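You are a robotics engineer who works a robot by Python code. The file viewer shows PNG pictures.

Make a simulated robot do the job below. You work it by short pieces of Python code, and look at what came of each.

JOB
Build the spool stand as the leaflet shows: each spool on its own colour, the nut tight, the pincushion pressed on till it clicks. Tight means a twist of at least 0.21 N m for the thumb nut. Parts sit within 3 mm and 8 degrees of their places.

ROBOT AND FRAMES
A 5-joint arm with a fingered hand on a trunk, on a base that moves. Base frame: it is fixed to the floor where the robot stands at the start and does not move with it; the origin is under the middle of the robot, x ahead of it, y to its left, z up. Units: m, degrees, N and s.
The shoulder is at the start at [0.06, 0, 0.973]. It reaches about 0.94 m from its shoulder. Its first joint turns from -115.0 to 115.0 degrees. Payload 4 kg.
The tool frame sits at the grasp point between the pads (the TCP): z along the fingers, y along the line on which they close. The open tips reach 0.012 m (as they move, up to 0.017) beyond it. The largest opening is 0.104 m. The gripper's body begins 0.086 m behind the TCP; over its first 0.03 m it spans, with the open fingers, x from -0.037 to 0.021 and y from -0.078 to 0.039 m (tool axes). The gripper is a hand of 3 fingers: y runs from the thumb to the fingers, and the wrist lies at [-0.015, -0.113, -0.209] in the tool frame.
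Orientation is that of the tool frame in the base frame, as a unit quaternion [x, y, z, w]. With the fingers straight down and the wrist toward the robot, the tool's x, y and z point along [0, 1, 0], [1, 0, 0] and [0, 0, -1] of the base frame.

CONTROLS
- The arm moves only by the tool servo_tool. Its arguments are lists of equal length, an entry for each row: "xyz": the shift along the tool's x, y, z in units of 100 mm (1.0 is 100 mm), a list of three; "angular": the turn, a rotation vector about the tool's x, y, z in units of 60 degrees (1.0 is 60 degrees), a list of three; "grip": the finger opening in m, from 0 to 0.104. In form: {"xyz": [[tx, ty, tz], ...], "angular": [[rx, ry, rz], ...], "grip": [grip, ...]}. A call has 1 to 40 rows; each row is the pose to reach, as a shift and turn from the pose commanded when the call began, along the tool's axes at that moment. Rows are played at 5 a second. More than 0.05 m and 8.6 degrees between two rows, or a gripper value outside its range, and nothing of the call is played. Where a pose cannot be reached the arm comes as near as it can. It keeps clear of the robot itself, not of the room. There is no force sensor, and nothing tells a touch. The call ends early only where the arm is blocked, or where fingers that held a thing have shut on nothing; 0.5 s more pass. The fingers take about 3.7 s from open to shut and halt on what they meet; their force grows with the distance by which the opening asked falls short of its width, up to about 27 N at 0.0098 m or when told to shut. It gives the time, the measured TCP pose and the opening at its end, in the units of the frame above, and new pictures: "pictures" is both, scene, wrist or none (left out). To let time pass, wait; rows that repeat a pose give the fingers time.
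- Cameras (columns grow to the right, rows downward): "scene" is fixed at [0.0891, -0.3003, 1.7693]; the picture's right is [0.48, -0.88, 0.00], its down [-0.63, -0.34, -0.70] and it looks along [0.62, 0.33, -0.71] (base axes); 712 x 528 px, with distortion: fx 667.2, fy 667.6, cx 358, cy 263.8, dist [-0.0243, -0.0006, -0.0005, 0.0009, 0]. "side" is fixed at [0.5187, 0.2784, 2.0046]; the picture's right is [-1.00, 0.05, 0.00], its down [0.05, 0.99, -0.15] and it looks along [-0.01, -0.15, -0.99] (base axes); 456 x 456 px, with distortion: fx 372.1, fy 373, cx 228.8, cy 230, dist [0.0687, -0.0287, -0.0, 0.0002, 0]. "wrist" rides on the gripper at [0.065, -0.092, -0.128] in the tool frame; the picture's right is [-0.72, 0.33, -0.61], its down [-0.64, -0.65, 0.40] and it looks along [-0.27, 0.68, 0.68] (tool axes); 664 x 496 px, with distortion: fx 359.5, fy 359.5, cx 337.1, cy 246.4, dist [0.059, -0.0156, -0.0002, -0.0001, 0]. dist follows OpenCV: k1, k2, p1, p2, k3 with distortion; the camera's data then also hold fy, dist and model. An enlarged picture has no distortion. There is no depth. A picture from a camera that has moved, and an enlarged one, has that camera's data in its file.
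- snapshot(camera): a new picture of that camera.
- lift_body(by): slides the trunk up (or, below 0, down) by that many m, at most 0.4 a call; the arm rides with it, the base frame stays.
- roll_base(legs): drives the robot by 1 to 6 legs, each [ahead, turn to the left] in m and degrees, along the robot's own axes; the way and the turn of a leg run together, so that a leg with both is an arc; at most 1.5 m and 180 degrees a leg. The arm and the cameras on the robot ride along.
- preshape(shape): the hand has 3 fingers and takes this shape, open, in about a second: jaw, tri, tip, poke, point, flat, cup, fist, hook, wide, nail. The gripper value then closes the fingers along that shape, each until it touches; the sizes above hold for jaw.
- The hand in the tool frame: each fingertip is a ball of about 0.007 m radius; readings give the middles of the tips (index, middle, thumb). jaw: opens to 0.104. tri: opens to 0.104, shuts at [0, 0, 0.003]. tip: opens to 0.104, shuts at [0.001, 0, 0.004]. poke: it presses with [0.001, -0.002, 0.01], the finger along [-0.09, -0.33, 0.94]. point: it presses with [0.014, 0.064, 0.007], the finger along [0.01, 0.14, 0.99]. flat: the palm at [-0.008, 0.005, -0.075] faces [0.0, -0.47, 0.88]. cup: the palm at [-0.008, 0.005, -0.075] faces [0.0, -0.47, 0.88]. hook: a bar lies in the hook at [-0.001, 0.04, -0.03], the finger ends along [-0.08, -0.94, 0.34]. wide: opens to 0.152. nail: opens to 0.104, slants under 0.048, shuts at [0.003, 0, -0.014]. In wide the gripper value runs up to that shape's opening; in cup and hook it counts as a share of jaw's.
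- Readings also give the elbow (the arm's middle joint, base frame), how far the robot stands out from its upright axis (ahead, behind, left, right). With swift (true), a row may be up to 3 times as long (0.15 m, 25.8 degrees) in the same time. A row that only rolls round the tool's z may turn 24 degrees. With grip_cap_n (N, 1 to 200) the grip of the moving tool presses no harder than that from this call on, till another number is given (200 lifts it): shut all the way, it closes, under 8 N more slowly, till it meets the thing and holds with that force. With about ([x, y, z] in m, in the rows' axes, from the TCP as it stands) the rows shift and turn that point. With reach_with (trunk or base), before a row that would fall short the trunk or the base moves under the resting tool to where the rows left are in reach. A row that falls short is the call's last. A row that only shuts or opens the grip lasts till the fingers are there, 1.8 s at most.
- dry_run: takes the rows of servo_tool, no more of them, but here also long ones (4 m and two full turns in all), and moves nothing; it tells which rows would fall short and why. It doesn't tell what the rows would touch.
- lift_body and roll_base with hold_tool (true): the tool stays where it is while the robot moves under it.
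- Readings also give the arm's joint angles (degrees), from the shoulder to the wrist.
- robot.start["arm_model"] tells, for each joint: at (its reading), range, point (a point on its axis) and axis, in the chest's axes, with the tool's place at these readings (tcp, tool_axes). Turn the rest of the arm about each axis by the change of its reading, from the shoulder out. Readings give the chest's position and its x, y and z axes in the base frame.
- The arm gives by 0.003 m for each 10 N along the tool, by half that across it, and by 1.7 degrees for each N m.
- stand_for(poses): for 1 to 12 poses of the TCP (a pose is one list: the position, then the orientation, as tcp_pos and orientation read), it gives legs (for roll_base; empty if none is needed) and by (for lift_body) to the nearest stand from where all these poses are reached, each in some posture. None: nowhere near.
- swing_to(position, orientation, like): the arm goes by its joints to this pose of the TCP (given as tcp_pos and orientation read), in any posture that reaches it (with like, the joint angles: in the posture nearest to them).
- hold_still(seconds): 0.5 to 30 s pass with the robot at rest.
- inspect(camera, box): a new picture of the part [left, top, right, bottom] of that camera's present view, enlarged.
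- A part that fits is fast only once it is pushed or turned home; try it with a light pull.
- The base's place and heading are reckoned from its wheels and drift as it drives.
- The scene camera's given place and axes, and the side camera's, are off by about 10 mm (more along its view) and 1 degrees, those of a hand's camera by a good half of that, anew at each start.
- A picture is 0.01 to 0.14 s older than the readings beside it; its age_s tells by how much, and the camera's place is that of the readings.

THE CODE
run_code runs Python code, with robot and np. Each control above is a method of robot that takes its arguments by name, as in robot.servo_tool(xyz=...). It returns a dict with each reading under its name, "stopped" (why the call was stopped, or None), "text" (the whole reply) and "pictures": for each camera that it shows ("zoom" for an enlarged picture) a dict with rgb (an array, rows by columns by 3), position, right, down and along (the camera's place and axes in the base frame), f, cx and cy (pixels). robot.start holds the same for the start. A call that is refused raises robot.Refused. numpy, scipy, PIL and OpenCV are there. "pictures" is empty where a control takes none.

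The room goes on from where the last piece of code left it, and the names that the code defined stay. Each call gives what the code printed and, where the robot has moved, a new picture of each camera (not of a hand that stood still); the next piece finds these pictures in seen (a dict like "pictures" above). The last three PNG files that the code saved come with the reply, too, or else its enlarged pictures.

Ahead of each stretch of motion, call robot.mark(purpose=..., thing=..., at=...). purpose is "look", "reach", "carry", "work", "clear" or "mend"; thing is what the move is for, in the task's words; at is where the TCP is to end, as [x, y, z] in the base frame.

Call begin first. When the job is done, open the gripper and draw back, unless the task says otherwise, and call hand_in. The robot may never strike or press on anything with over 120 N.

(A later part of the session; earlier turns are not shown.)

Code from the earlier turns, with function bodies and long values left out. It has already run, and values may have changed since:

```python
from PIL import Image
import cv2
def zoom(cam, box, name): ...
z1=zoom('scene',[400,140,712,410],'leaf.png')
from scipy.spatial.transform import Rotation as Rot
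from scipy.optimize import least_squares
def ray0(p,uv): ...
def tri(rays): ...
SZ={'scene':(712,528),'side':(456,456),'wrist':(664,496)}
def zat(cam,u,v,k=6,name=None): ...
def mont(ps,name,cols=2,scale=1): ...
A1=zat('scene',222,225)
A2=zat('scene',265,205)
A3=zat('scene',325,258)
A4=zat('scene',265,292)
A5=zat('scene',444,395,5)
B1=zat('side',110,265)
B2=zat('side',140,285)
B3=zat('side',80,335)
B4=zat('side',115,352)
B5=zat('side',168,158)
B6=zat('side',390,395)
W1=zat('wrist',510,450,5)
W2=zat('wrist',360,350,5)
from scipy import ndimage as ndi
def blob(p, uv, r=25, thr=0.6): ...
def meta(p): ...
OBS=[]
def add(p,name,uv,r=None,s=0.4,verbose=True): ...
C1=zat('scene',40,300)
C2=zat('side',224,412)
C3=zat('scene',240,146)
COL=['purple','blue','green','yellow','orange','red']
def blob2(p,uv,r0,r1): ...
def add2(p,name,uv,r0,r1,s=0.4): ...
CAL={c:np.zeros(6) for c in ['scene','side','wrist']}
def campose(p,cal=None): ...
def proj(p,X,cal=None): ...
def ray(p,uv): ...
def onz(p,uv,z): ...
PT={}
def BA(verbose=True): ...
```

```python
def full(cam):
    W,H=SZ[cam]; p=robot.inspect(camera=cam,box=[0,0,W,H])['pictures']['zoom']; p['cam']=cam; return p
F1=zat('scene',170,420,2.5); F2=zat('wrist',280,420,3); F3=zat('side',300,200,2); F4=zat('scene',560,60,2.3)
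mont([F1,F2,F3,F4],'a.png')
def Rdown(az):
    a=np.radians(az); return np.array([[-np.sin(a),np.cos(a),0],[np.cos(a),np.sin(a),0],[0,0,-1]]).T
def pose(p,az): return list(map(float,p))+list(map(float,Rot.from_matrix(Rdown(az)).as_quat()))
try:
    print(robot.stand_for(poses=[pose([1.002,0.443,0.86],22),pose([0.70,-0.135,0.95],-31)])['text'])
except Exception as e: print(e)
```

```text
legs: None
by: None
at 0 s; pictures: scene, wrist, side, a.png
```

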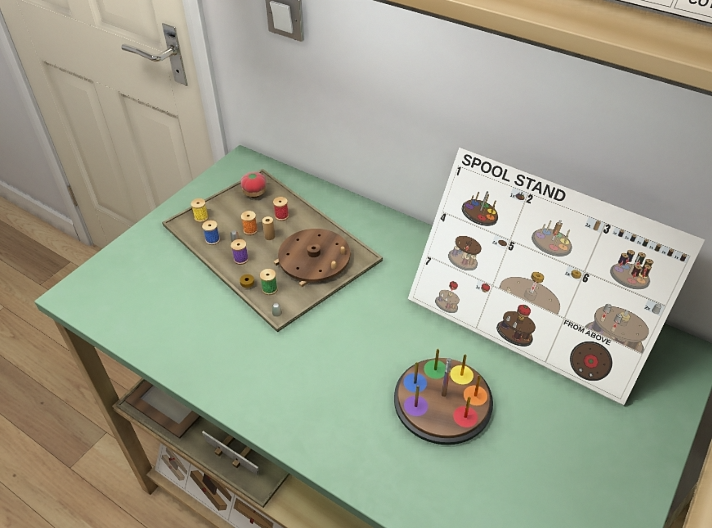

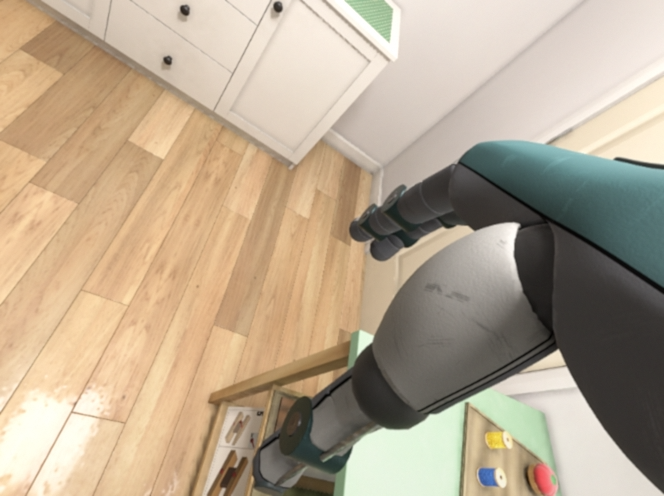

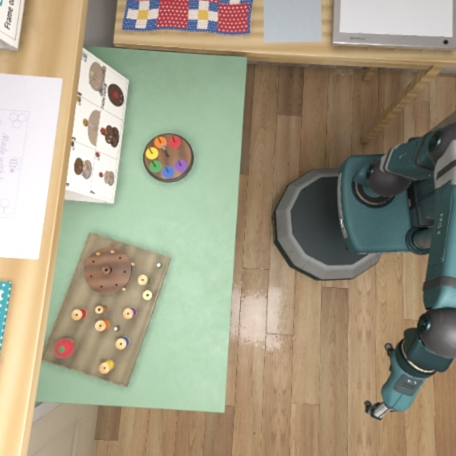

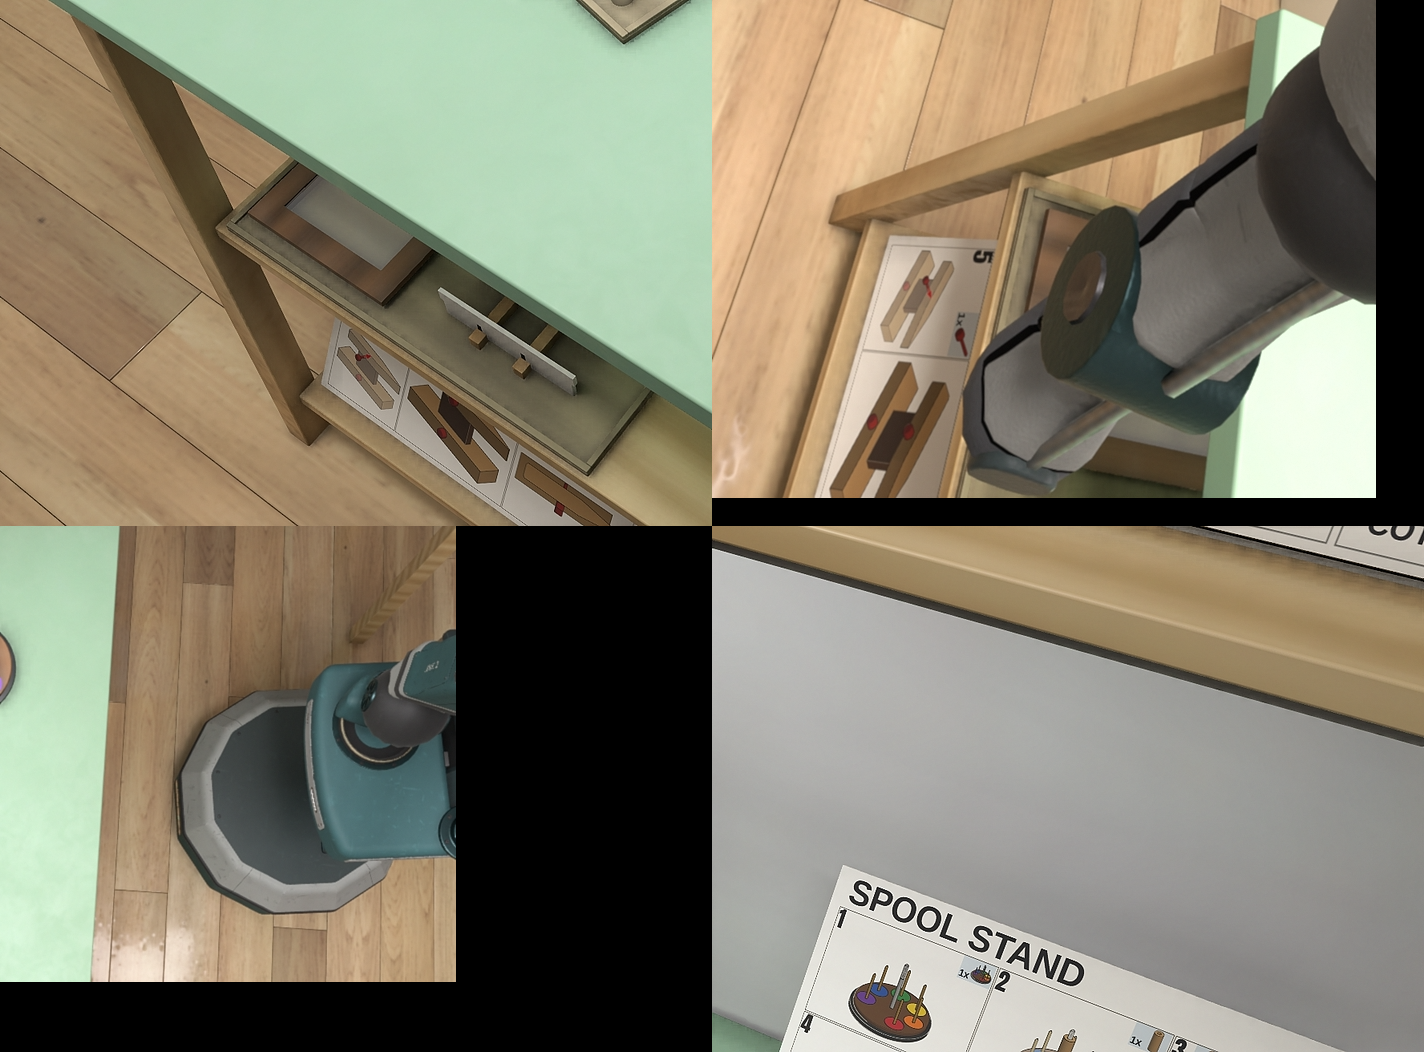

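```python
print('floor',onz(F1,(200,291),0),onz(F1,(112,379),0),onz(C2,(290,196),0),onz(F2,(229,28),0))
print('leg foot',onz(F1,(308,446),0),onz(F2,(117,224),0))
print('mid shelf',tri([ray(F1,(216,228)),ray(F2,(302,171))]),'low',tri([ray(F1,(300,396)),ray(F2,(159,219))]))
FS=full('side'); Image.fromarray(cv2.resize(FS['rgb'],None,fx=2,fy=2,interpolation=cv2.INTER_CUBIC)).save('b.png')
print('edge',onz(F3,(119,0),0.823),onz(F3,(90,455),0.823))
AM=robot.start['arm_model']
AT=np.array(AM['at']); AP=np.array(AM['point']); AX=np.array(AM['axis'])
def fk(q):
    R=np.eye(3);t=np.zeros(3);pts=[]
    for i in range(7):
        pts.append(R@AP[i]+t)
        if np.linalg.norm(AX[i])<.5: continue
        Ri=Rot.from_rotvec(AX[i]/np.linalg.norm(AX[i])*np.radians(q[i]-AT[i])).as_matrix()
        t=t+R@(AP[i]-Ri@AP[i]); R=R@Ri
    return R@np.array(AM['tcp'])+t, R@np.array(AM['tool_axes']).T, np.array(pts)
p,R,pts=fk([0,0,0,0,0,0,0]);print(p,R,pts,sep='\n')
p,R,pts=fk([0,90,0,0,0,53,0]);print(p,R,pts,sep='\n')
```

```text
floor [0.6524 0.8681 0.    ] [0.5158 0.8789 0.    ] [0.5129 0.8772 0.    ] [0.647  0.8629 0.    ]
leg foot [0.558 0.619 0.   ] [0.5587 0.6135 0.    ]
mid shelf (array([0.5691, 0.6118, 0.4383]), [3.76, 3.76]) low (array([0.5693, 0.6088, 0.107 ]), [1.55, 1.55])
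edge [ 0.4401 -0.3755  0.823 ] [0.5161 0.3681 0.823 ]
[0.0953 0.0148 0.9294]
[[ 0.0001 -0.7986  0.6019]
 [ 1.     -0.0001 -0.0002]
 [ 0.0002  0.6019  0.7986]]
[[ 0.06   -0.0001 -0.0999]
 [ 0.0599 -0.0001  0.0001]
 [ 0.06   -0.0002  0.1019]
 [ 0.0973 -0.0002  0.3394]
 [ 0.0599 -0.0002  0.4529]
 [ 0.06   -0.0003  0.6941]
 [ 0.0601 -0.0003  0.7641]]
[ 0.8674  0.0151 -0.2092]
[[-0.      1.     -0.0001]
 [ 1.      0.      0.0003]
 [ 0.0002 -0.0001 -1.    ]]
[[ 0.06   -0.0001 -0.0999]
 [ 0.0599 -0.0001  0.0001]
 [ 0.1617 -0.0001  0.    ]
 [ 0.3992 -0.0001 -0.0373]
 [ 0.5128 -0.0001  0.0001]
 [ 0.7539 -0.0002  0.    ]
 [ 0.796  -0.0001 -0.0559]]
at 0 s; pictures: b.png
```

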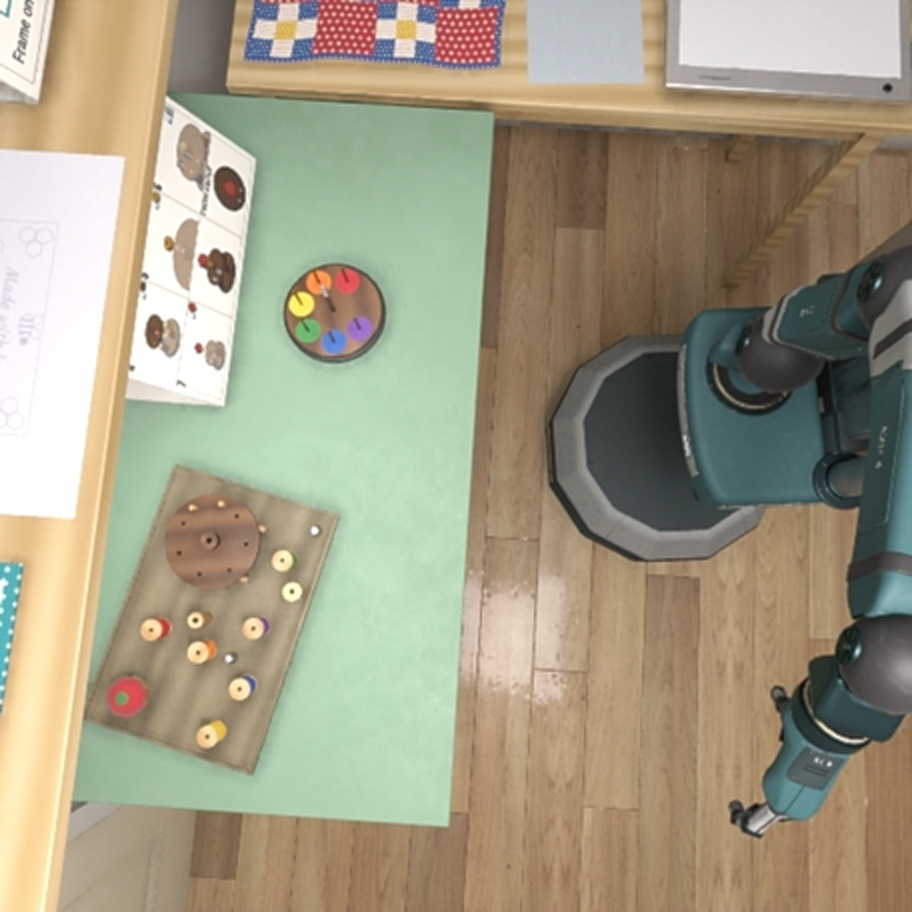

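```python
add(F1,'fl1',(200,291)); add(F1,'fl2',(112,379)); add(C2,'fl2',(290,196)); add(F2,'fl1',(229,28))
BA(False)
for c in CAL: print(c,CAL[c][:3]*1000,np.degrees(CAL[c][3:]))
print(PT['rod'],PT['sleeve'],PT['tabFL'])
o,d1=ray(FS,(88,0));_,d2=ray(FS,(27,455));n=np.cross(d1,d2)
for uv in [(90,0),(711,178),(0,15),(711,208)]:
    o2,d=ray(F4,uv); print(o2+d*((o-o2)@n)/(d@n))
z1['cam']='scene'
print(onz(z1,(105,308),0.823),onz(z1,(527,516),0.823))
print(tri([ray(z1,(683,193)),ray(FS,(83,47))]))
```

```text
scene [  4.8097 -10.6834 -11.6325] [-0.1256  0.293   0.9144]
side [1.7868 6.6195 1.8405] [-0.096  -0.1996 -0.4998]
wrist [-2.8322  1.6703  2.1842] [-0.3068 -0.9253  0.5314]
[ 0.7022 -0.1375  0.9389] [0.9039 0.3377 0.8736] [0.5464 0.6504 0.8209]
[ 0.7228 -0.0673  1.4877]
[ 0.6982 -0.3361  1.4812]
[ 0.7394 -0.0159  1.4636]
[ 0.705  -0.3407  1.4658]
[0.8831 0.0092 0.823 ] [ 0.8324 -0.4122  0.823 ]
(array([ 0.9001, -0.3883,  1.1073]), [45.85, 45.85])
at 0 s; pictures: none, as the robot has not moved
```

```python
def sim_legs(legs,x=0,y=0,h=0):
    for d,t in legs:
        t=np.radians(t); c=d if abs(t)<1e-9 else 2*d/t*np.sin(t/2)
        x+=c*np.cos(h+t/2); y+=c*np.sin(h+t/2); h+=t
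    return np.array([x,y,np.degrees(h)])
mk=lambda v:[[0.04,float(v[0])],[float(v[1]),0],[0.04,float(-20-v[0])]]
s=least_squares(lambda v:sim_legs(mk(v))[:2]-[0.213,0.20],[50,0.2]); legs=mk(s.x); print(legs,sim_legs(legs))
robot.mark(purpose='reach',thing='spacer sleeve',at=[0.904,0.338,0.865])
r=robot.roll_base(legs=legs); print(r['text']); print(meta(r['pictures']['scene']))
```

```text
[[0.04, 50.72706468011671], [0.22409690173351574, 0], [0.04, -70.72706468011671]] [  0.213   0.2   -20.   ]
clock: 7.2
tcp_pos: [0.5831, 0.57, 1.2029]
orientation: [0.347, 0.938, 0.001, -0.002]
finger_gap: 0.1035
shape: jaw
fingertips: [[0.0058, 0.0574, 0.0034], [-0.0117, 0.0593, 0.0042], [0.0013, -0.0587, 0.0017]]
joint angles: [-69.3, 1.9, 0.0, 77.7, 0.0, 63.4, 0.5]
elbow: [0.3017, 0.2159, 1.3098]
trunk travel left (down, up): [-0.486, 0.504]
robot x, y, heading: [0.2144, 0.1977, -19.7]
stands out: [0.286, 0.286, 0.547, 0.326]
chest position: [0.2131, 0.1954, 0.9733]
chest axes: [[0.9422, -0.335, 0.0001], [0.335, 0.9422, -0.0002], [0.0, 0.0002, 1.0]]
{'position': array([ 0.0891, -0.3003,  1.7693]), 'right': array([ 0.4769, -0.879 ,  0.    ]), 'down': array([-0.6269, -0.3401, -0.7009]), 'along': array([ 0.6161,  0.3343, -0.7132]), 'f': 667.2, 'cx': 358.0, 'cy': 263.8, 'fy': 667.6, 'dist': array([-0.0243, -0.0006, -0.0005,  0.0009,  0.    ]), 'model': 'radial', 'age_s': 0.135}
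at 7 s; pictures: scene, wrist, side
```

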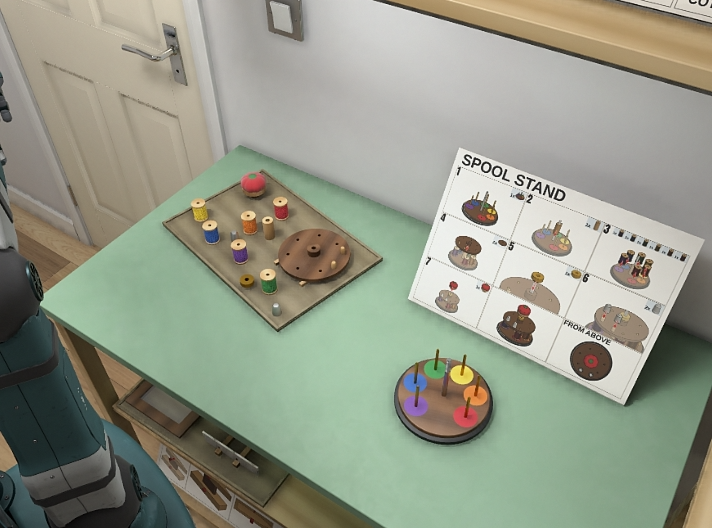

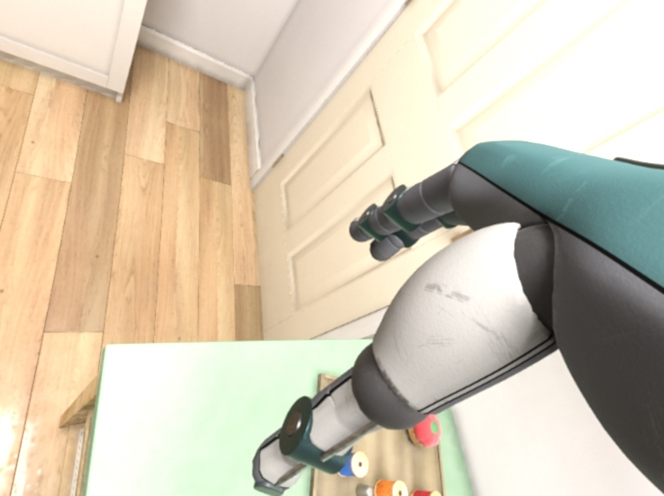

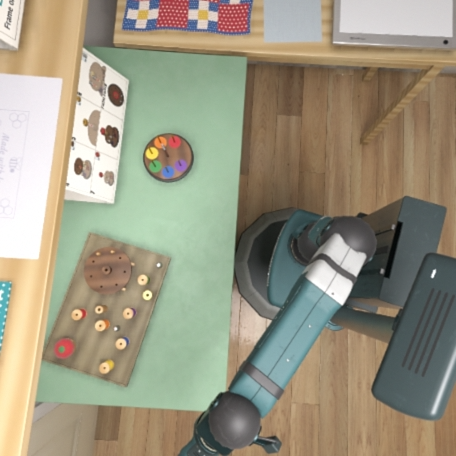

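```python
LAST=r
W3=zat('wrist',390,455,5); W4=zat('wrist',105,350,5)
mont([W3,W4],'w.png')
for n in ['cush','blue','orange','red','th2']: print(n,proj(W3,PT[n]))
print(proj(W4,PT['tabFL']))
print(meta(W3))
```

```text
cush [549.5188 145.7372]
blue [175.9003 323.2881]
orange [373.9196 462.2972]
red [553.864  507.5908]
th2 [223.8017 457.0256]
[332.5134 205.8501]
{'position': array([0.4752, 0.5415, 1.3331]), 'right': array([ 0.7593, -0.2223,  0.6116]), 'down': array([ 0.0608, -0.9114, -0.4069]), 'along': array([ 0.6479,  0.3461, -0.6786]), 'f': 1834.3, 'cx': 66.2, 'cy': -749.3, 'age_s': 0.116, 'cam': 'wrist'}
at 7 s; pictures: w.png
```

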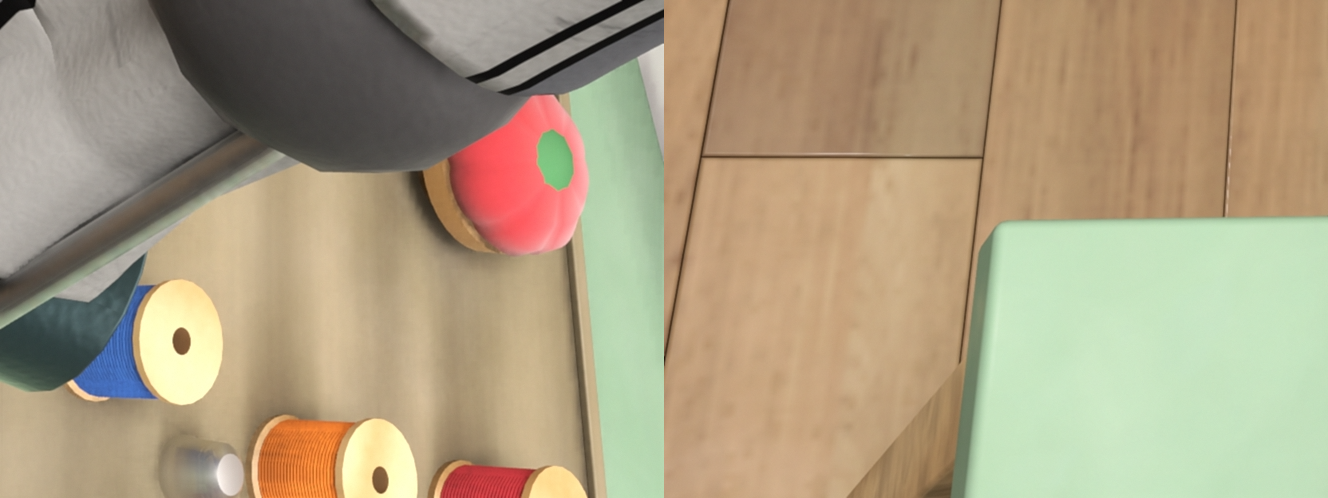

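```python
for o in OBS:
    if o[0]['cam']=='wrist': o[0]['pid']=0
PID=1
W3['pid']=W4['pid']=PID
add(W3,'cush',(555,160),36,1); add(W3,'blue',(181,341),19); add(W3,'orange',(380,480),17); add(W4,'tabFL',(333,223),None,2); add(W4,'fl1',(318,157)); add(W4,'fl2',(38,156))
def shoulder(r=None):
    r=r or LAST
    return np.array(r['chest position'])+0.06*np.array(r['chest axes'][0])
SH=shoulder()
WT=np.array([-0.0152,-0.1135,-0.2092]); AXT=np.array([0,0.6018,0.7986])
def Rtool(p,phi=0,pitch=0):
    # closing line turned by phi out of the arm's plane; pitch tips the fingers' side up
    az=np.degrees(np.arctan2(p[1]-SH[1],p[0]-SH[0])); 
    def mkR(az,th): return Rdown(az+phi)@Rot.from_rotvec([-np.radians(pitch),0,0]).as_matrix()@Rot.from_rotvec([0,th,0]).as_matrix()
    th=0.
    for i in range(12):
        g=lambda t:(mkR(0,t)@AXT)[1]
        th-=g(th)/((g(th+1e-5)-g(th))/1e-5)
        if abs(g(th))<1e-9: break
    for i in range(8):
        W=p+mkR(az,th)@WT; az=np.degrees(np.arctan2(W[1]-SH[1],W[0]-SH[0]))
    return mkR(az,th)
def meas(r=None):
    r=r or LAST
    return np.array(r['tcp_pos'],float),Rot.from_quat(r['orientation']).as_matrix()
CP,CR=meas(); CG=0.104; CPHI=0.; CPIT=0.
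print(LAST['orientation'], np.degrees(Rot.from_matrix(CR.T@Rtool(CP)).as_rotvec()))
def rows_of(poses):
    return dict(xyz=[list(map(float,CR.T@(p-CP)/0.1)) for p,R,g in poses],
        angular=[list(map(float,np.degrees(Rot.from_matrix(CR.T@R).as_rotvec())/60)) for p,R,g in poses],
        grip=[float(g) for p,R,g in poses])
def play(poses,quiet=False,**kw):
    global CP,CR,CG,LAST,PID
    for i in range(0,len(poses),40):
        ch=poses[i:i+40]
        r=robot.servo_tool(**rows_of(ch),**kw); LAST=r; PID+=1
        CP,CR,CG=ch[-1][0].copy(),ch[-1][1].copy(),ch[-1][2]
        if r['stopped']:
            print('STOPPED',r['text']); raise RuntimeError('stopped')
    p,R=meas()
    if not quiet: print('t',r['clock'],'tcp',p,'err mm',((p-CP)*1000).round(2),'deg',np.degrees(Rot.from_matrix(CR.T@R).as_rotvec()).round(2),'gap',r['finger_gap'],'tips',np.array(r['fingertips']).tolist())
    return r
def plan(wps,acc=0.5):
    # wps: dicts p, v (speed up to this point), b (blend radius), g, phi, pit
    P=[CP.copy()]+[np.array(w['p'],float) for w in wps]
    E=[[CG,CPHI,CPIT]]
    for w in wps: E.append([w.get('g',E[-1][0]),w.get('phi',E[-1][1]),w.get('pit',E[-1][2])])
    X=np.hstack([np.array(P),np.array(E)]); V=[w.get('v',0.23) for w in wps]
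    L=np.linalg.norm(np.diff(X[:,:3],axis=0),axis=1)+1e-9
    S=[X[0]];VV=[V[0]];cur=X[0]
    for i in range(len(wps)):
        b=wps[i].get('b',0) if i<len(wps)-1 else 0
        f0=min(b/L[i],0.95 if i==0 or wps[i-1].get('b',0)==0 else 0.5); a=X[i+1]+(X[i]-X[i+1])*f0
        for t in np.linspace(0,1,60)[1:]: S.append(cur+(a-cur)*t);VV.append(V[i])
        cur=a
        if b>0:
            f1=min(b/L[i+1],0.95 if i+1==len(wps)-1 or wps[i+1].get('b',0)==0 else 0.5); c=X[i+1]+(X[i+2]-X[i+1])*f1
            for t in np.linspace(0,1,40)[1:]: S.append((1-t)**2*a+2*t*(1-t)*X[i+1]+t*t*c);VV.append(V[i]*(1-t)+V[i+1]*t)
            cur=c
    S=np.array(S);VV=np.array(VV);D=np.diff(S,axis=0)
    ds=np.sqrt((D[:,:3]**2).sum(1)+(D[:,4]*0.003)**2+(D[:,5]*0.003)**2)+1e-9
    v=VV.copy();v[0]=v[-1]=0.002
    for i in range(1,len(v)): v[i]=min(v[i],np.sqrt(v[i-1]**2+2*acc*ds[i-1]))
    for i in range(len(v)-2,-1,-1): v[i]=min(v[i],np.sqrt(v[i+1]**2+2*acc*ds[i]))
    T=np.concatenate([[0],np.cumsum(2*ds/(v[1:]+v[:-1]))]); n=max(1,int(np.ceil(T[-1]/0.2)))
    while True:
        Y=np.stack([np.interp(np.linspace(0,T[-1],n+1)[1:],T,S[:,k]) for k in range(6)],1)
        poses=[(y[:3],Rtool(y[:3],y[4],y[5]),y[3]) for y in Y]
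        al=[(CP,CR,CG)]+poses
        if all(np.linalg.norm(a[0]-b[0])<0.049 and np.degrees(Rot.from_matrix(a[1].T@b[1]).magnitude())<8.4 for a,b in zip(al,al[1:])): break
        n+=1
    return poses,Y[-1]
def go(wps,acc=0.5,**kw):
    global CPHI,CPIT
    poses,y=plan(wps,acc); CPHI,CPIT=y[4],y[5]
    return play(poses,**kw)
t=PT['sleeve']
wps=[dict(p=[t[0]-0.02,t[1]+0.005,1.02],b=0.1,g=0.055),dict(p=[t[0],t[1],0.915],v=0.15,g=0.046)]
poses,_=plan(wps); print(len(poses)); print(robot.dry_run(**rows_of(poses))['text'])
```

```text
wrist cush [554.93 159.37] (34.5, 60.2) 45
wrist blue [181.17 340.73] (17.9, 27.1) 48
wrist orange [379.86 479.58] (16.0, 27.1) 48
[0.347, 0.938, 0.001, -0.002] [ 0.0289 -0.2546 -0.4181]
15
every row is in reach
fingertips at the last pose, as now bent (base frame): [[0.96, 0.356, 0.911], [0.965, 0.34, 0.91], [0.847, 0.324, 0.913]]
at 7 s; pictures: scene, wrist, side
```

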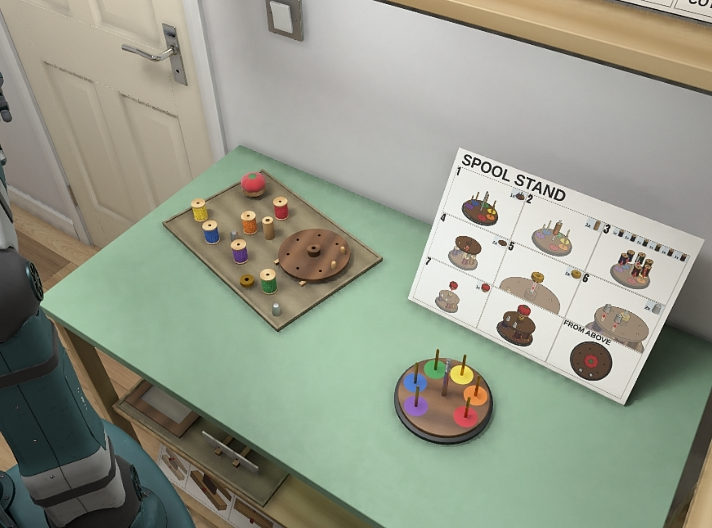

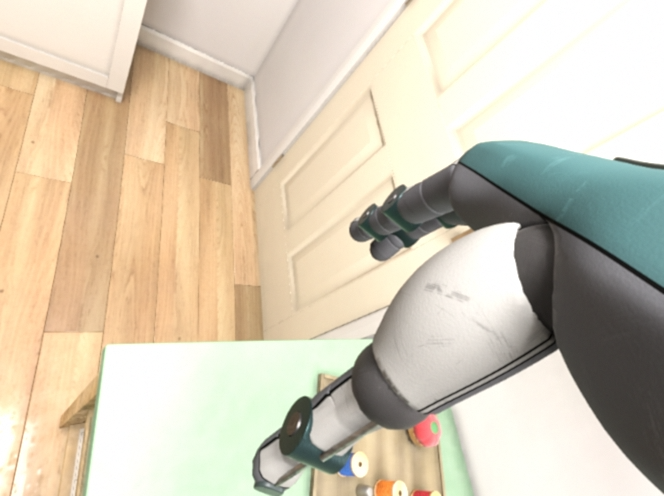

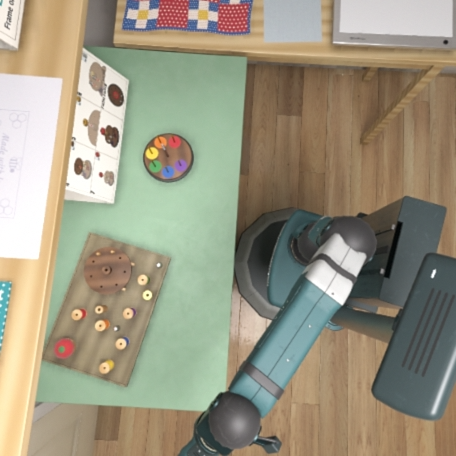

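```python
robot.mark(purpose='reach',thing='spacer sleeve',at=[0.904,0.338,0.865])
r=go(wps); print(r['text'])
```

```text
t 10.7 tcp [0.9039 0.3369 0.9149] err mm [-0.05 -0.81 -0.1 ] deg [ 0.27 -0.21 -0.04] gap 0.0457 tips [[0.0054, 0.0301, 0.0044], [-0.0111, 0.0291, 0.0043], [0.0, -0.031, 0.0034]]
clock: 10.7
tcp_pos: [0.9039, 0.3369, 0.9149]
orientation: [0.622, 0.783, -0.003, 0.0]
finger_gap: 0.0457
shape: jaw
fingertips: [[0.0054, 0.0301, 0.0044], [-0.0111, 0.0291, 0.0043], [0.0, -0.031, 0.0034]]
joint angles: [-32.6, 31.0, 0.0, 84.8, 0.0, 27.5, -0.2]
elbow: [0.4729, 0.2205, 1.2496]
joints allow a turn about the tool's z of: [0.0, 0.0]
trunk travel left (down, up): [-0.486, 0.504]
robot x, y, heading: [0.2144, 0.1977, -19.6]
stands out: [0.669, 0.286, 0.408, 0.326]
chest position: [0.2131, 0.1953, 0.9733]
chest axes: [[0.9424, -0.3344, 0.0001], [0.3344, 0.9424, -0.0001], [0.0, 0.0001, 1.0]]
at 11 s; pictures: scene, wrist, side
```

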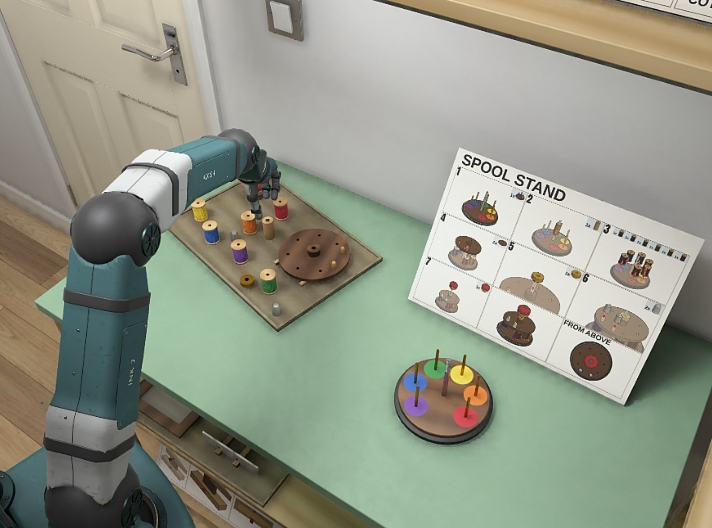

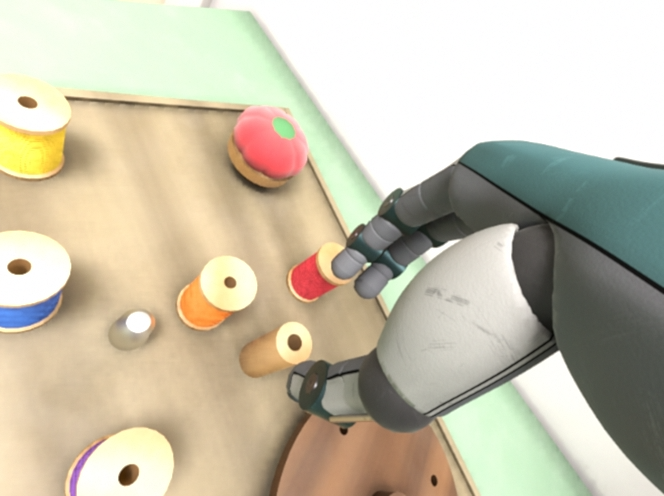

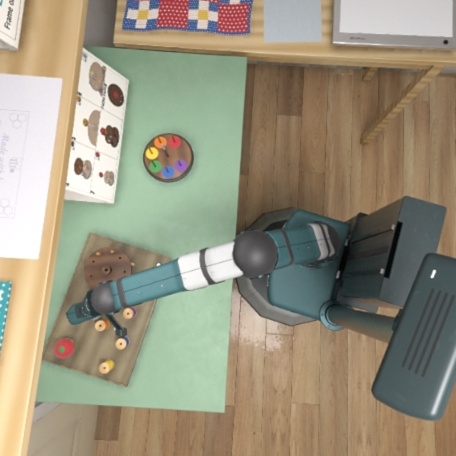

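```python
RAW={c:meta(robot.start['pictures'][c]) for c in SZ}
def K_of(cam):
    m=RAW[cam]; return np.array([[m['f'],0,m['cx']],[0,m['fy'],m['cy']],[0,0,1]]),np.array(m['dist'])
def raw2z(p,uv):
    K,D=K_of(p['cam']); n=cv2.undistortPoints(np.array([[uv]],float),K,D)[0,0]
    return np.array([p['cx']+p['f']*n[0],p['cy']+p['f']*n[1]])
def projraw(p,X):
    o,R=campose(p); q=(np.asarray(X,float)-o)@R; K,D=K_of(p['cam'])
    return cv2.projectPoints(q.reshape(-1,3),np.zeros(3),np.zeros(3),K,D)[0].reshape(np.shape(X)[:-1]+(2,))
_zat=zat
def zat(cam,u,v,k=6,name=None):
    p=_zat(cam,u,v,k,name); p['pid']=PID; p['tcp']=meas(); p['tips']=np.array(LAST['fingertips']); return p
def wadd(name,uv,rad,k=3,s=0.5):
    p=zat('wrist',uv[0],uv[1],k); o,R=campose(p); d=(PT[name]-o)@R[:,2]
    add(p,name,raw2z(p,uv),1.7*rad*p['f']/d,s); return p
for n,uv,rad in [('yellow',(27,101),.0035),('blue',(19,266),.0035),('purple',(128,474),.0035),('orange',(230,282),.0035),('sleeve',(294,342),.0047),('cush',(284,128),.009),('h1',(434,480),.0035)]: wadd(n,uv,rad)
NU={}
def campose(p,cal=None,nu=None):
    cal=CAL[p['cam']] if cal is None else cal
    if '_R' not in p:
        R=np.stack([p['right'],p['down'],p['along']],1); U,_,Vt=np.linalg.svd(R); p['_R']=U@Vt
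    R=p['_R']
    if nu is not None: cal=cal+nu
    return np.array(p['position'])+R@cal[:3], R@cv2.Rodrigues(np.array(cal[3:],float))[0]
def proj(p,X,cal=None,nu=None):
    o,R=campose(p,cal,nu); q=(np.asarray(X)-o)@R
    return np.stack([p['cx']+p['f']*q[...,0]/q[...,2],p['cy']+p['f']*q[...,1]/q[...,2]],-1)
EXTRA=[]
def BA(verbose=True,sp=0.0003,sr=0.0012):
    names=sorted({o[1] for o in OBS if isinstance(o[1],str)})
    for n in names:
        if n not in PT:
            rs=[ray(o[0],o[2]) for o in OBS if isinstance(o[1],str) and o[1]==n]
            PT[n]=tri(rs)[0]
    cams=list(CAL); pids=sorted({o[0]['pid'] for o in OBS if o[0]['cam']=='wrist'})
    x0=np.concatenate([CAL[c] for c in cams]+[PT[n] for n in names]+[NU.get(k,np.zeros(6)) for k in pids]); k0=18+3*len(names)
    def un(x): return {c:x[6*i:6*i+6] for i,c in enumerate(cams)},{n:x[18+3*i:21+3*i] for i,n in enumerate(names)},{k:x[k0+6*i:k0+6*i+6] for i,k in enumerate(pids)}
    def wp(p,n,P):
        if not isinstance(n,str): return n
        return p['tcp'][0]+p['tcp'][1]@P[n] if n.startswith('T:') else P[n]
    def f(x):
        cal,P,nu=un(x)
        r=[(proj(p,wp(p,n,P),cal[p['cam']],nu[p['pid']] if p['cam']=='wrist' and isinstance(n,str) and not n.startswith('T:') else None)-uv)/s for p,n,uv,s in OBS]
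        for c in cams: r.append(cal[c]/((0.55 if c=='wrist' else 1)*np.array([.007,.007,.012,.012,.012,.012])))
        for k in pids: r.append(nu[k]/(np.array([.005]*3+[.008]*3) if k==0 else np.array([sp]*3+[sr]*3)))
        for grp in (COL,['h%d'%i for i in range(6)],['p_'+c for c in COL],['t_'+c for c in COL],['tabFL','tabBL'],['th1','th2'],['peg0','peg1']):
            z=np.array([P[g][2] for g in grp]); r.append((z-z.mean())/0.0001)
        for c in COL: r.append((P['t_'+c][:2]-P['p_'+c][:2])/0.00005)
        for n in names:
            if n.startswith('fl'): r.append([P[n][2]/0.0005])
        for e in EXTRA: r.append(e(P))
        return np.concatenate(r)
    s=least_squares(f,x0,x_scale=0.001,loss='soft_l1',f_scale=2,max_nfev=30)
    cal,P,nu=un(s.x); CAL.update(cal); PT.update(P); NU.update(nu)
    sc,sP,_=un(np.sqrt(np.diag(np.linalg.inv(s.jac.T@s.jac))))
    print('cost',s.cost,len(s.fun))
    for c in cams: print(c,CAL[c][:3]*1000,np.degrees(CAL[c][3:]),sc[c][:3]*1000)
    for k in pids: print('nu',k,(nu[k][:3]*1000).round(2),np.degrees(nu[k][3:]).round(2))
    for n in names:
        if verbose or n in('rod','sleeve') or n.startswith('T:'): print(n,PT[n],(sP[n]*1000).round(2))
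    for i,(p,n,uv,sg) in enumerate(OBS):
        e=s.fun[2*i:2*i+2]
        if np.linalg.norm(e)>2.5: print('  big',p['cam'],p.get('pid'),n,(e*sg).round(1))
BA(False)
S=zat('scene',262,205); W=zat('wrist',340,330,3)
def draw(p,Xs,rad=0.007,col=(0,255,0),im=None):
    im=p['rgb'].copy() if im is None else im; o,R=campose(p)
    for X in Xs:
        uv=proj(p,X); d=(X-o)@R[:,2]
        cv2.circle(im,tuple(int(round(a*16)) for a in uv),int(16*rad*p['f']/d),col,1,cv2.LINE_AA,4)
    return im
def tipsw(r=None):
    r=r or LAST; p,R=meas(r); return p+np.array(r['fingertips'])@R.T
mont([draw(S,tipsw()),draw(W,tipsw())],'a.png')
```

```text
wrist yellow [ 85.46 256.95] (33.6, 58.6) 48
wrist blue [ 57.01 249.77] (47.8, 68.0) 48
wrist purple [332.88 429.66] (53.5, 70.8) 48
wrist orange [327.45 250.38] (34.1, 38.3) 48
wrist sleeve [331.57 252.24] (42.7, 51.5) 48
wrist cush [329.64 244.78] (47.7, 80.6) 44
wrist h1 [330.61 449.16] (18.8, 34.1) 48
cost 1061.0340324651859 250
scene [  5.7688 -10.5302  -5.2805] [-0.276   0.1749  0.9561] [2.9231 3.1006 3.9473]
side [-3.8461  6.1096  5.1973] [-0.1205  0.1883 -0.5328] [2.865  2.3553 4.7041]
wrist [-3.0451  3.0999  5.2399] [-0.0066 -1.3652  0.7712] [2.7999 2.6458 3.192 ]
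nu 0 [-0.35  1.14 -2.29] [-0.23  0.29 -0.15]
nu 1 [ 0.02 -0.04 -0.02] [-0.1   0.06 -0.06]
nu 2 [-0.04  0.05  0.04] [ 0.11 -0.1   0.09]
rod [ 0.6995 -0.1364  0.938 ] [1.95 1.98 3.57]
sleeve [0.9011 0.3376 0.8701] [2.55 2.84 3.39]
  big scene None h1 [1.7 0.7]
  big side None h1 [ 1.7 -2.9]
  big side None purple [-1.2  0.7]
  big side None sleeve [0.1 1.4]
  big side None cush [0.3 1.1]
  big side None tabFL [-1.5 -2.2]
  big scene None fl2 [-2.5  1.6]
  big wrist 2 cush [1.8 0.4]
  big wrist 2 h1 [ -94.6 -145.6]
at 11 s; pictures: a.png
```

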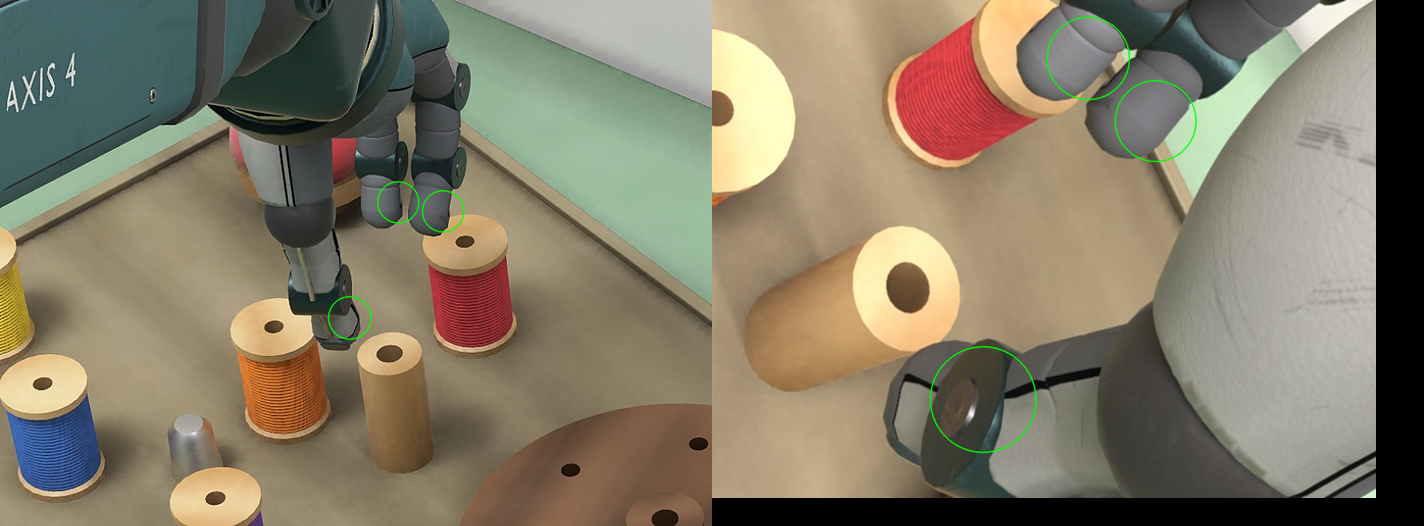

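```python
OBS[-1]=(OBS[-1][0],'h0',OBS[-1][2],OBS[-1][3])
for X,a,b in zip(tipsw(),[(381,207),(429,215),(336,327)],[(345,59),(414,118),(224,394)]):
    OBS.append((meta(S),X,np.array(a,float),3.0)); OBS.append((meta(W),X,np.array(b,float),6.0))
BA(True)
mont([draw(S,tipsw()),draw(W,tipsw())],'a.png')
```

```text
cost 28.566780711309583 262
scene [ 5.5687 -9.3055 -9.2129] [-0.1778  0.4016  1.2059] [2.293  1.6701 2.1393]
side [-3.3065  2.2437  4.7432] [-0.2187  0.0353 -0.2442] [1.8728 1.7169 1.8786]
wrist [0.913  1.8571 5.2961] [-0.411  -0.9352  0.8899] [0.5605 0.5338 1.0815]
nu 0 [-1.75  1.33 -1.53] [-0.07  0.08 -0.06]
nu 1 [-0.37 -0.02  0.09] [ 0.01 -0.1   0.06]
nu 2 [ 0.23 -0.1  -0.04] [-0.01  0.05 -0.03]
blue [0.8417 0.4335 0.8686] [0.8  0.55 0.93]
cush [1.0072 0.4383 0.8767] [0.91 0.66 0.95]
fl1 [0.6548 0.8622 0.    ] [2.   1.86 0.5 ]
fl2 [0.5166 0.8766 0.    ] [2.02 2.   0.5 ]
green [0.7785 0.2523 0.8686] [0.79 0.53 0.93]
h0 [0.9342 0.189  0.8422] [0.85 0.58 0.95]
h1 [0.9403 0.2338 0.8422] [0.84 0.57 0.95]
h2 [0.9092 0.2665 0.8422] [0.81 0.55 0.95]
h3 [0.8642 0.2625 0.8422] [0.79 0.54 0.95]
h4 [0.8393 0.2247 0.8422] [0.8  0.54 0.95]
h5 [0.8532 0.1817 0.8422] [0.84 0.56 0.95]
hub [0.8909 0.2177 0.8562] [0.85 0.55 0.99]
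nut [0.7704 0.2986 0.8407] [0.79 0.57 1.01]
orange [0.9017 0.3794 0.8686] [0.8  0.54 0.92]
p_blue [ 0.7008 -0.0879  0.8395] [1.16 0.9  1.12]
p_green [ 0.7415 -0.1077  0.8395] [1.2  0.89 1.12]
p_orange [ 0.7229 -0.1871  0.8395] [1.34 1.   1.13]
p_purple [ 0.66   -0.1074  0.8395] [1.2  0.96 1.12]
p_red [ 0.6778 -0.1869  0.8395] [1.34 1.04 1.13]
p_yellow [ 0.7513 -0.1519  0.8395] [1.28 0.93 1.12]
peg0 [0.9174 0.167  0.8561] [1.02 0.68 1.15]
peg1 [0.8734 0.1629 0.8561] [1.   0.66 1.15]
purple [0.8215 0.3487 0.8686] [0.76 0.51 0.92]
red [0.9702 0.3444 0.8686] [0.84 0.59 0.93]
rod [ 0.7009 -0.14    0.9374] [1.39 0.95 1.33]
sleeve [0.9045 0.3332 0.8724] [0.79 0.52 0.93]
t_blue [ 0.7008 -0.0879  0.8965] [1.16 0.9  1.18]
t_green [ 0.7415 -0.1077  0.8965] [1.2  0.89 1.18]
t_orange [ 0.7229 -0.1871  0.8965] [1.34 1.   1.18]
t_purple [ 0.66   -0.1074  0.8965] [1.2  0.97 1.18]
t_red [ 0.6778 -0.1869  0.8965] [1.34 1.04 1.18]
t_yellow [ 0.7513 -0.1519  0.8965] [1.28 0.94 1.18]
tabBL [1.1541 0.5815 0.8202] [1.55 1.14 1.1 ]
tabFL [0.5495 0.6478 0.8203] [1.1  0.94 1.1 ]
th1 [0.7345 0.2087 0.8484] [0.82 0.6  1.  ]
th2 [0.864  0.3924 0.8484] [0.83 0.57 1.  ]
yellow [0.8875 0.4972 0.8687] [0.88 0.62 0.92]
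at 11 s; pictures: a.png
```

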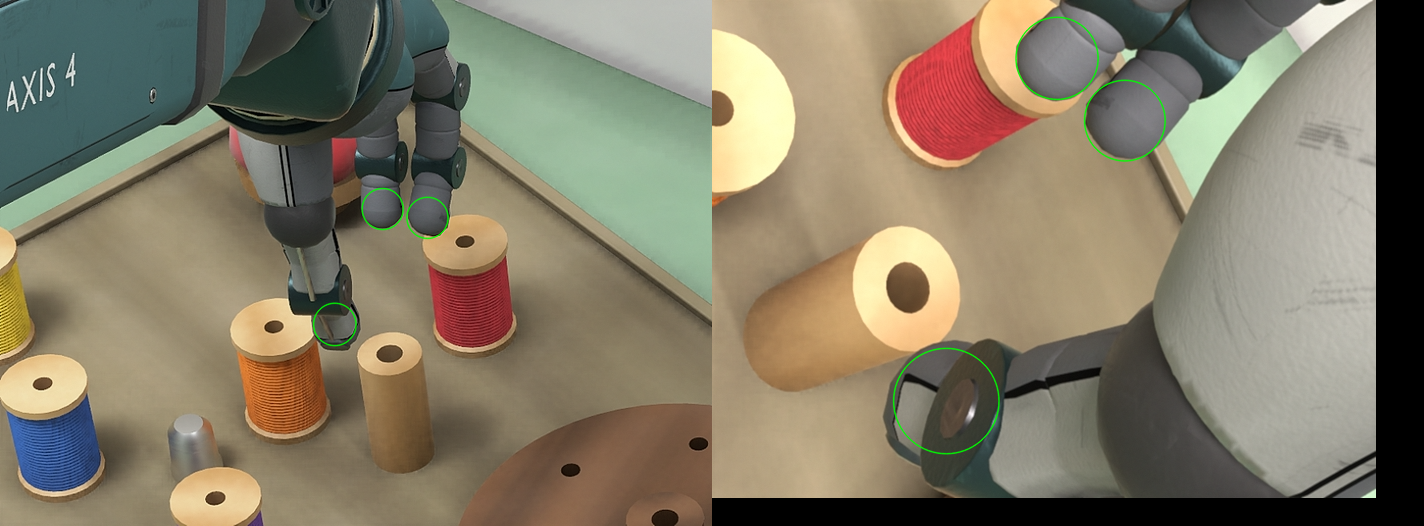

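```python
def basis(n):
    n=np.array(n,float)/np.linalg.norm(n); a=np.cross([0,1,0],n); a/=np.linalg.norm(a); return a,np.cross(n,a),n
def circ(c,r,n=(0,0,1),N=72):
    a,b,n=basis(n); t=np.linspace(0,2*np.pi,N,endpoint=False); return np.array(c)+r*(np.outer(np.cos(t),a)+np.outer(np.sin(t),b))
def edges(p,uv,nrm,w,thr=3):
    if '_im' not in p: p['_im']=cv2.GaussianBlur(p['rgb'].astype(np.float32),(0,0),0.7)
    im=p['_im']; rs=np.arange(-w-2,w+2.01,0.25)
    X=uv[:,None,:]+rs[None,:,None]*nrm[:,None,:]
    pr=np.stack([ndi.map_coordinates(im[...,k],[X[...,1],X[...,0]],order=1,mode='nearest') for k in range(3)],-1)
    g=np.linalg.norm(ndi.gaussian_filter1d(pr,2.5,axis=1,order=1),axis=2)*4; g[:,:8]=0; g[:,-8:]=0
    i=g.argmax(1); ok=(g.max(1)>thr)&(i>8)&(i<len(rs)-9)
    H,W_=im.shape[:2]; ok&=(uv[:,0]>w)&(uv[:,0]<W_-w)&(uv[:,1]>w)&(uv[:,1]<H-w)
    return X[np.arange(len(uv)),i],ok
def meta(p): return {k:v for k,v in p.items() if k not in('rgb','_im')}
def cedge(p,c,r,n=(0,0,1),w=5,part='all',N=72):
    X=circ(c,r,n,N); uv=proj(p,X); tg=np.roll(uv,-1,0)-np.roll(uv,1,0); nr=np.stack([tg[:,1],-tg[:,0]],1); nr/=np.linalg.norm(nr,axis=1)[:,None]
    e,ok=edges(p,uv,nr,w); o,_=campose(p); side=((X-c)*(o-X)).sum(1)
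    if part=='near': ok&=side>0
    if part=='far': ok&=side<0
    return e[ok]
def rays(p,uv):
    o,R=campose(p); d=np.c_[(uv[:,0]-p['cx'])/p['f'],(uv[:,1]-p['cy'])/p['f'],np.ones(len(uv))]@R.T; return o,d/np.linalg.norm(d,axis=1)[:,None]
def onplane(p,uv,c,n=(0,0,1)):
    o,d=rays(p,uv); n=np.array(n,float); return o+d*(((np.array(c)-o)@n)/(d@n))[:,None]
def fitc(p,c,r,w=5,part='all',free='xyr'):
    v=np.array([*c,r],float); idx=['xyzr'.index(k) for k in free]
    for ww in (w,max(2,w/2),2):
        e=cedge(p,v[:3],v[3],w=ww,part=part)
        def f(x):
            u=v.copy();u[idx]=x; return (np.linalg.norm(onplane(p,e,u[:3])-u[:3],axis=1)-u[3])*1000
        s=least_squares(f,v[idx],x_scale=.001,loss='cauchy',f_scale=0.15); v[idx]=s.x
    return v,len(e),round(float(np.median(np.abs(s.fun))),3)
Z=np.array([0,0,1.])
print('sleeve out',fitc(A2,PT['sleeve'],.011),fitc(W,PT['sleeve'],.011)); print('sleeve in',fitc(A2,PT['sleeve'],.0046),fitc(W,PT['sleeve'],.0046))
print('sleeve bot',fitc(A2,PT['sleeve']-Z*.049,.011,part='near',free='zr'),fitc(W,PT['sleeve']-Z*.049,.011,8,part='near',free='zr'))
print('spool out',fitc(A2,PT['orange'],.015),'in',fitc(A2,PT['orange'],.0034)); print('spool bot',fitc(A2,PT['orange']-Z*.045,.015,3,part='near',free='zr'))
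print('nut',fitc(A4,PT['nut'],.0145),fitc(A4,PT['nut'],.0045),fitc(A4,PT['nut']-Z*.01,.0145,4,'near','z'))
print('hub',fitc(A3,PT['hub'],.013),fitc(A3,PT['hub'],.0046)); dc=np.array([*PT['hub'][:2],PT['h0'][2]])
print('disc',fitc(A3,dc,.072,8),fitc(A3,dc-Z*.008,.072,5,'near','z'),'hole',fitc(A3,PT['h4'],.0034))
print('thimble top',fitc(A4,PT['th1'],.005),'bot',fitc(A4,PT['th1']-Z*.024,.009,5,'near','zr'))
print('peg top',fitc(A3,PT['peg1'],.0035),fitc(A3,PT['peg1']-Z*.014,.0055,3,'near','r'))
R1=zat('scene',444,378,12); R2=zat('scene',247,281,14); R3=zat('scene',276,309,14); R4=zat('scene',417,397,14)
mont([R1,R2,R3,R4],'a.png'); print(R1['f'],R2['f'],R3['f'],R4['f'])
```

```text
sleeve out (array([0.9046, 0.3333, 0.8724, 0.011 ]), 72, 0.004) (array([0.9042, 0.3335, 0.8724, 0.011 ]), 70, 0.01)
sleeve in (array([0.9046, 0.3333, 0.8724, 0.0045]), 72, 0.002) (array([0.9042, 0.3335, 0.8724, 0.0045]), 72, 0.004)
sleeve bot (array([0.9045, 0.3332, 0.8264, 0.0109]), 36, 0.043) (array([0.9045, 0.3332, 0.8251, 0.0109]), 34, 0.105)
spool out (array([0.9018, 0.3794, 0.8686, 0.015 ]), 72, 0.001) in (array([0.9018, 0.3794, 0.8686, 0.0033]), 72, 0.0)
spool bot (array([0.9017, 0.3794, 0.8229, 0.0135]), 19, 0.356)
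nut (array([0.7704, 0.2986, 0.8407, 0.0137]), 71, 0.101) (array([0.7704, 0.2986, 0.8407, 0.0043]), 72, 0.003) (array([0.7704, 0.2986, 0.8326, 0.0145]), 31, 0.219)
hub (array([0.8909, 0.2177, 0.8562, 0.013 ]), 66, 0.009) (array([0.8909, 0.2177, 0.8562, 0.0045]), 72, 0.002)
disc (array([0.8908, 0.2177, 0.8422, 0.072 ]), 71, 0.081) (array([0.8909, 0.2177, 0.834 , 0.072 ]), 33, 0.004) hole (array([0.8393, 0.2248, 0.8422, 0.0033]), 72, 0.005)
thimble top (array([0.7345, 0.2087, 0.8484, 0.005 ]), 72, 0.001) bot (array([0.7345, 0.2087, 0.8263, 0.0089]), 28, 0.08)
peg top (array([0.8737, 0.1629, 0.8561, 0.0035]), 72, 0.001) (array([0.8734, 0.1629, 0.8421, 0.005 ]), 23, 0.116)
7900.6 9212.9 9232.7 9212.9
at 11 s; pictures: a.png
```

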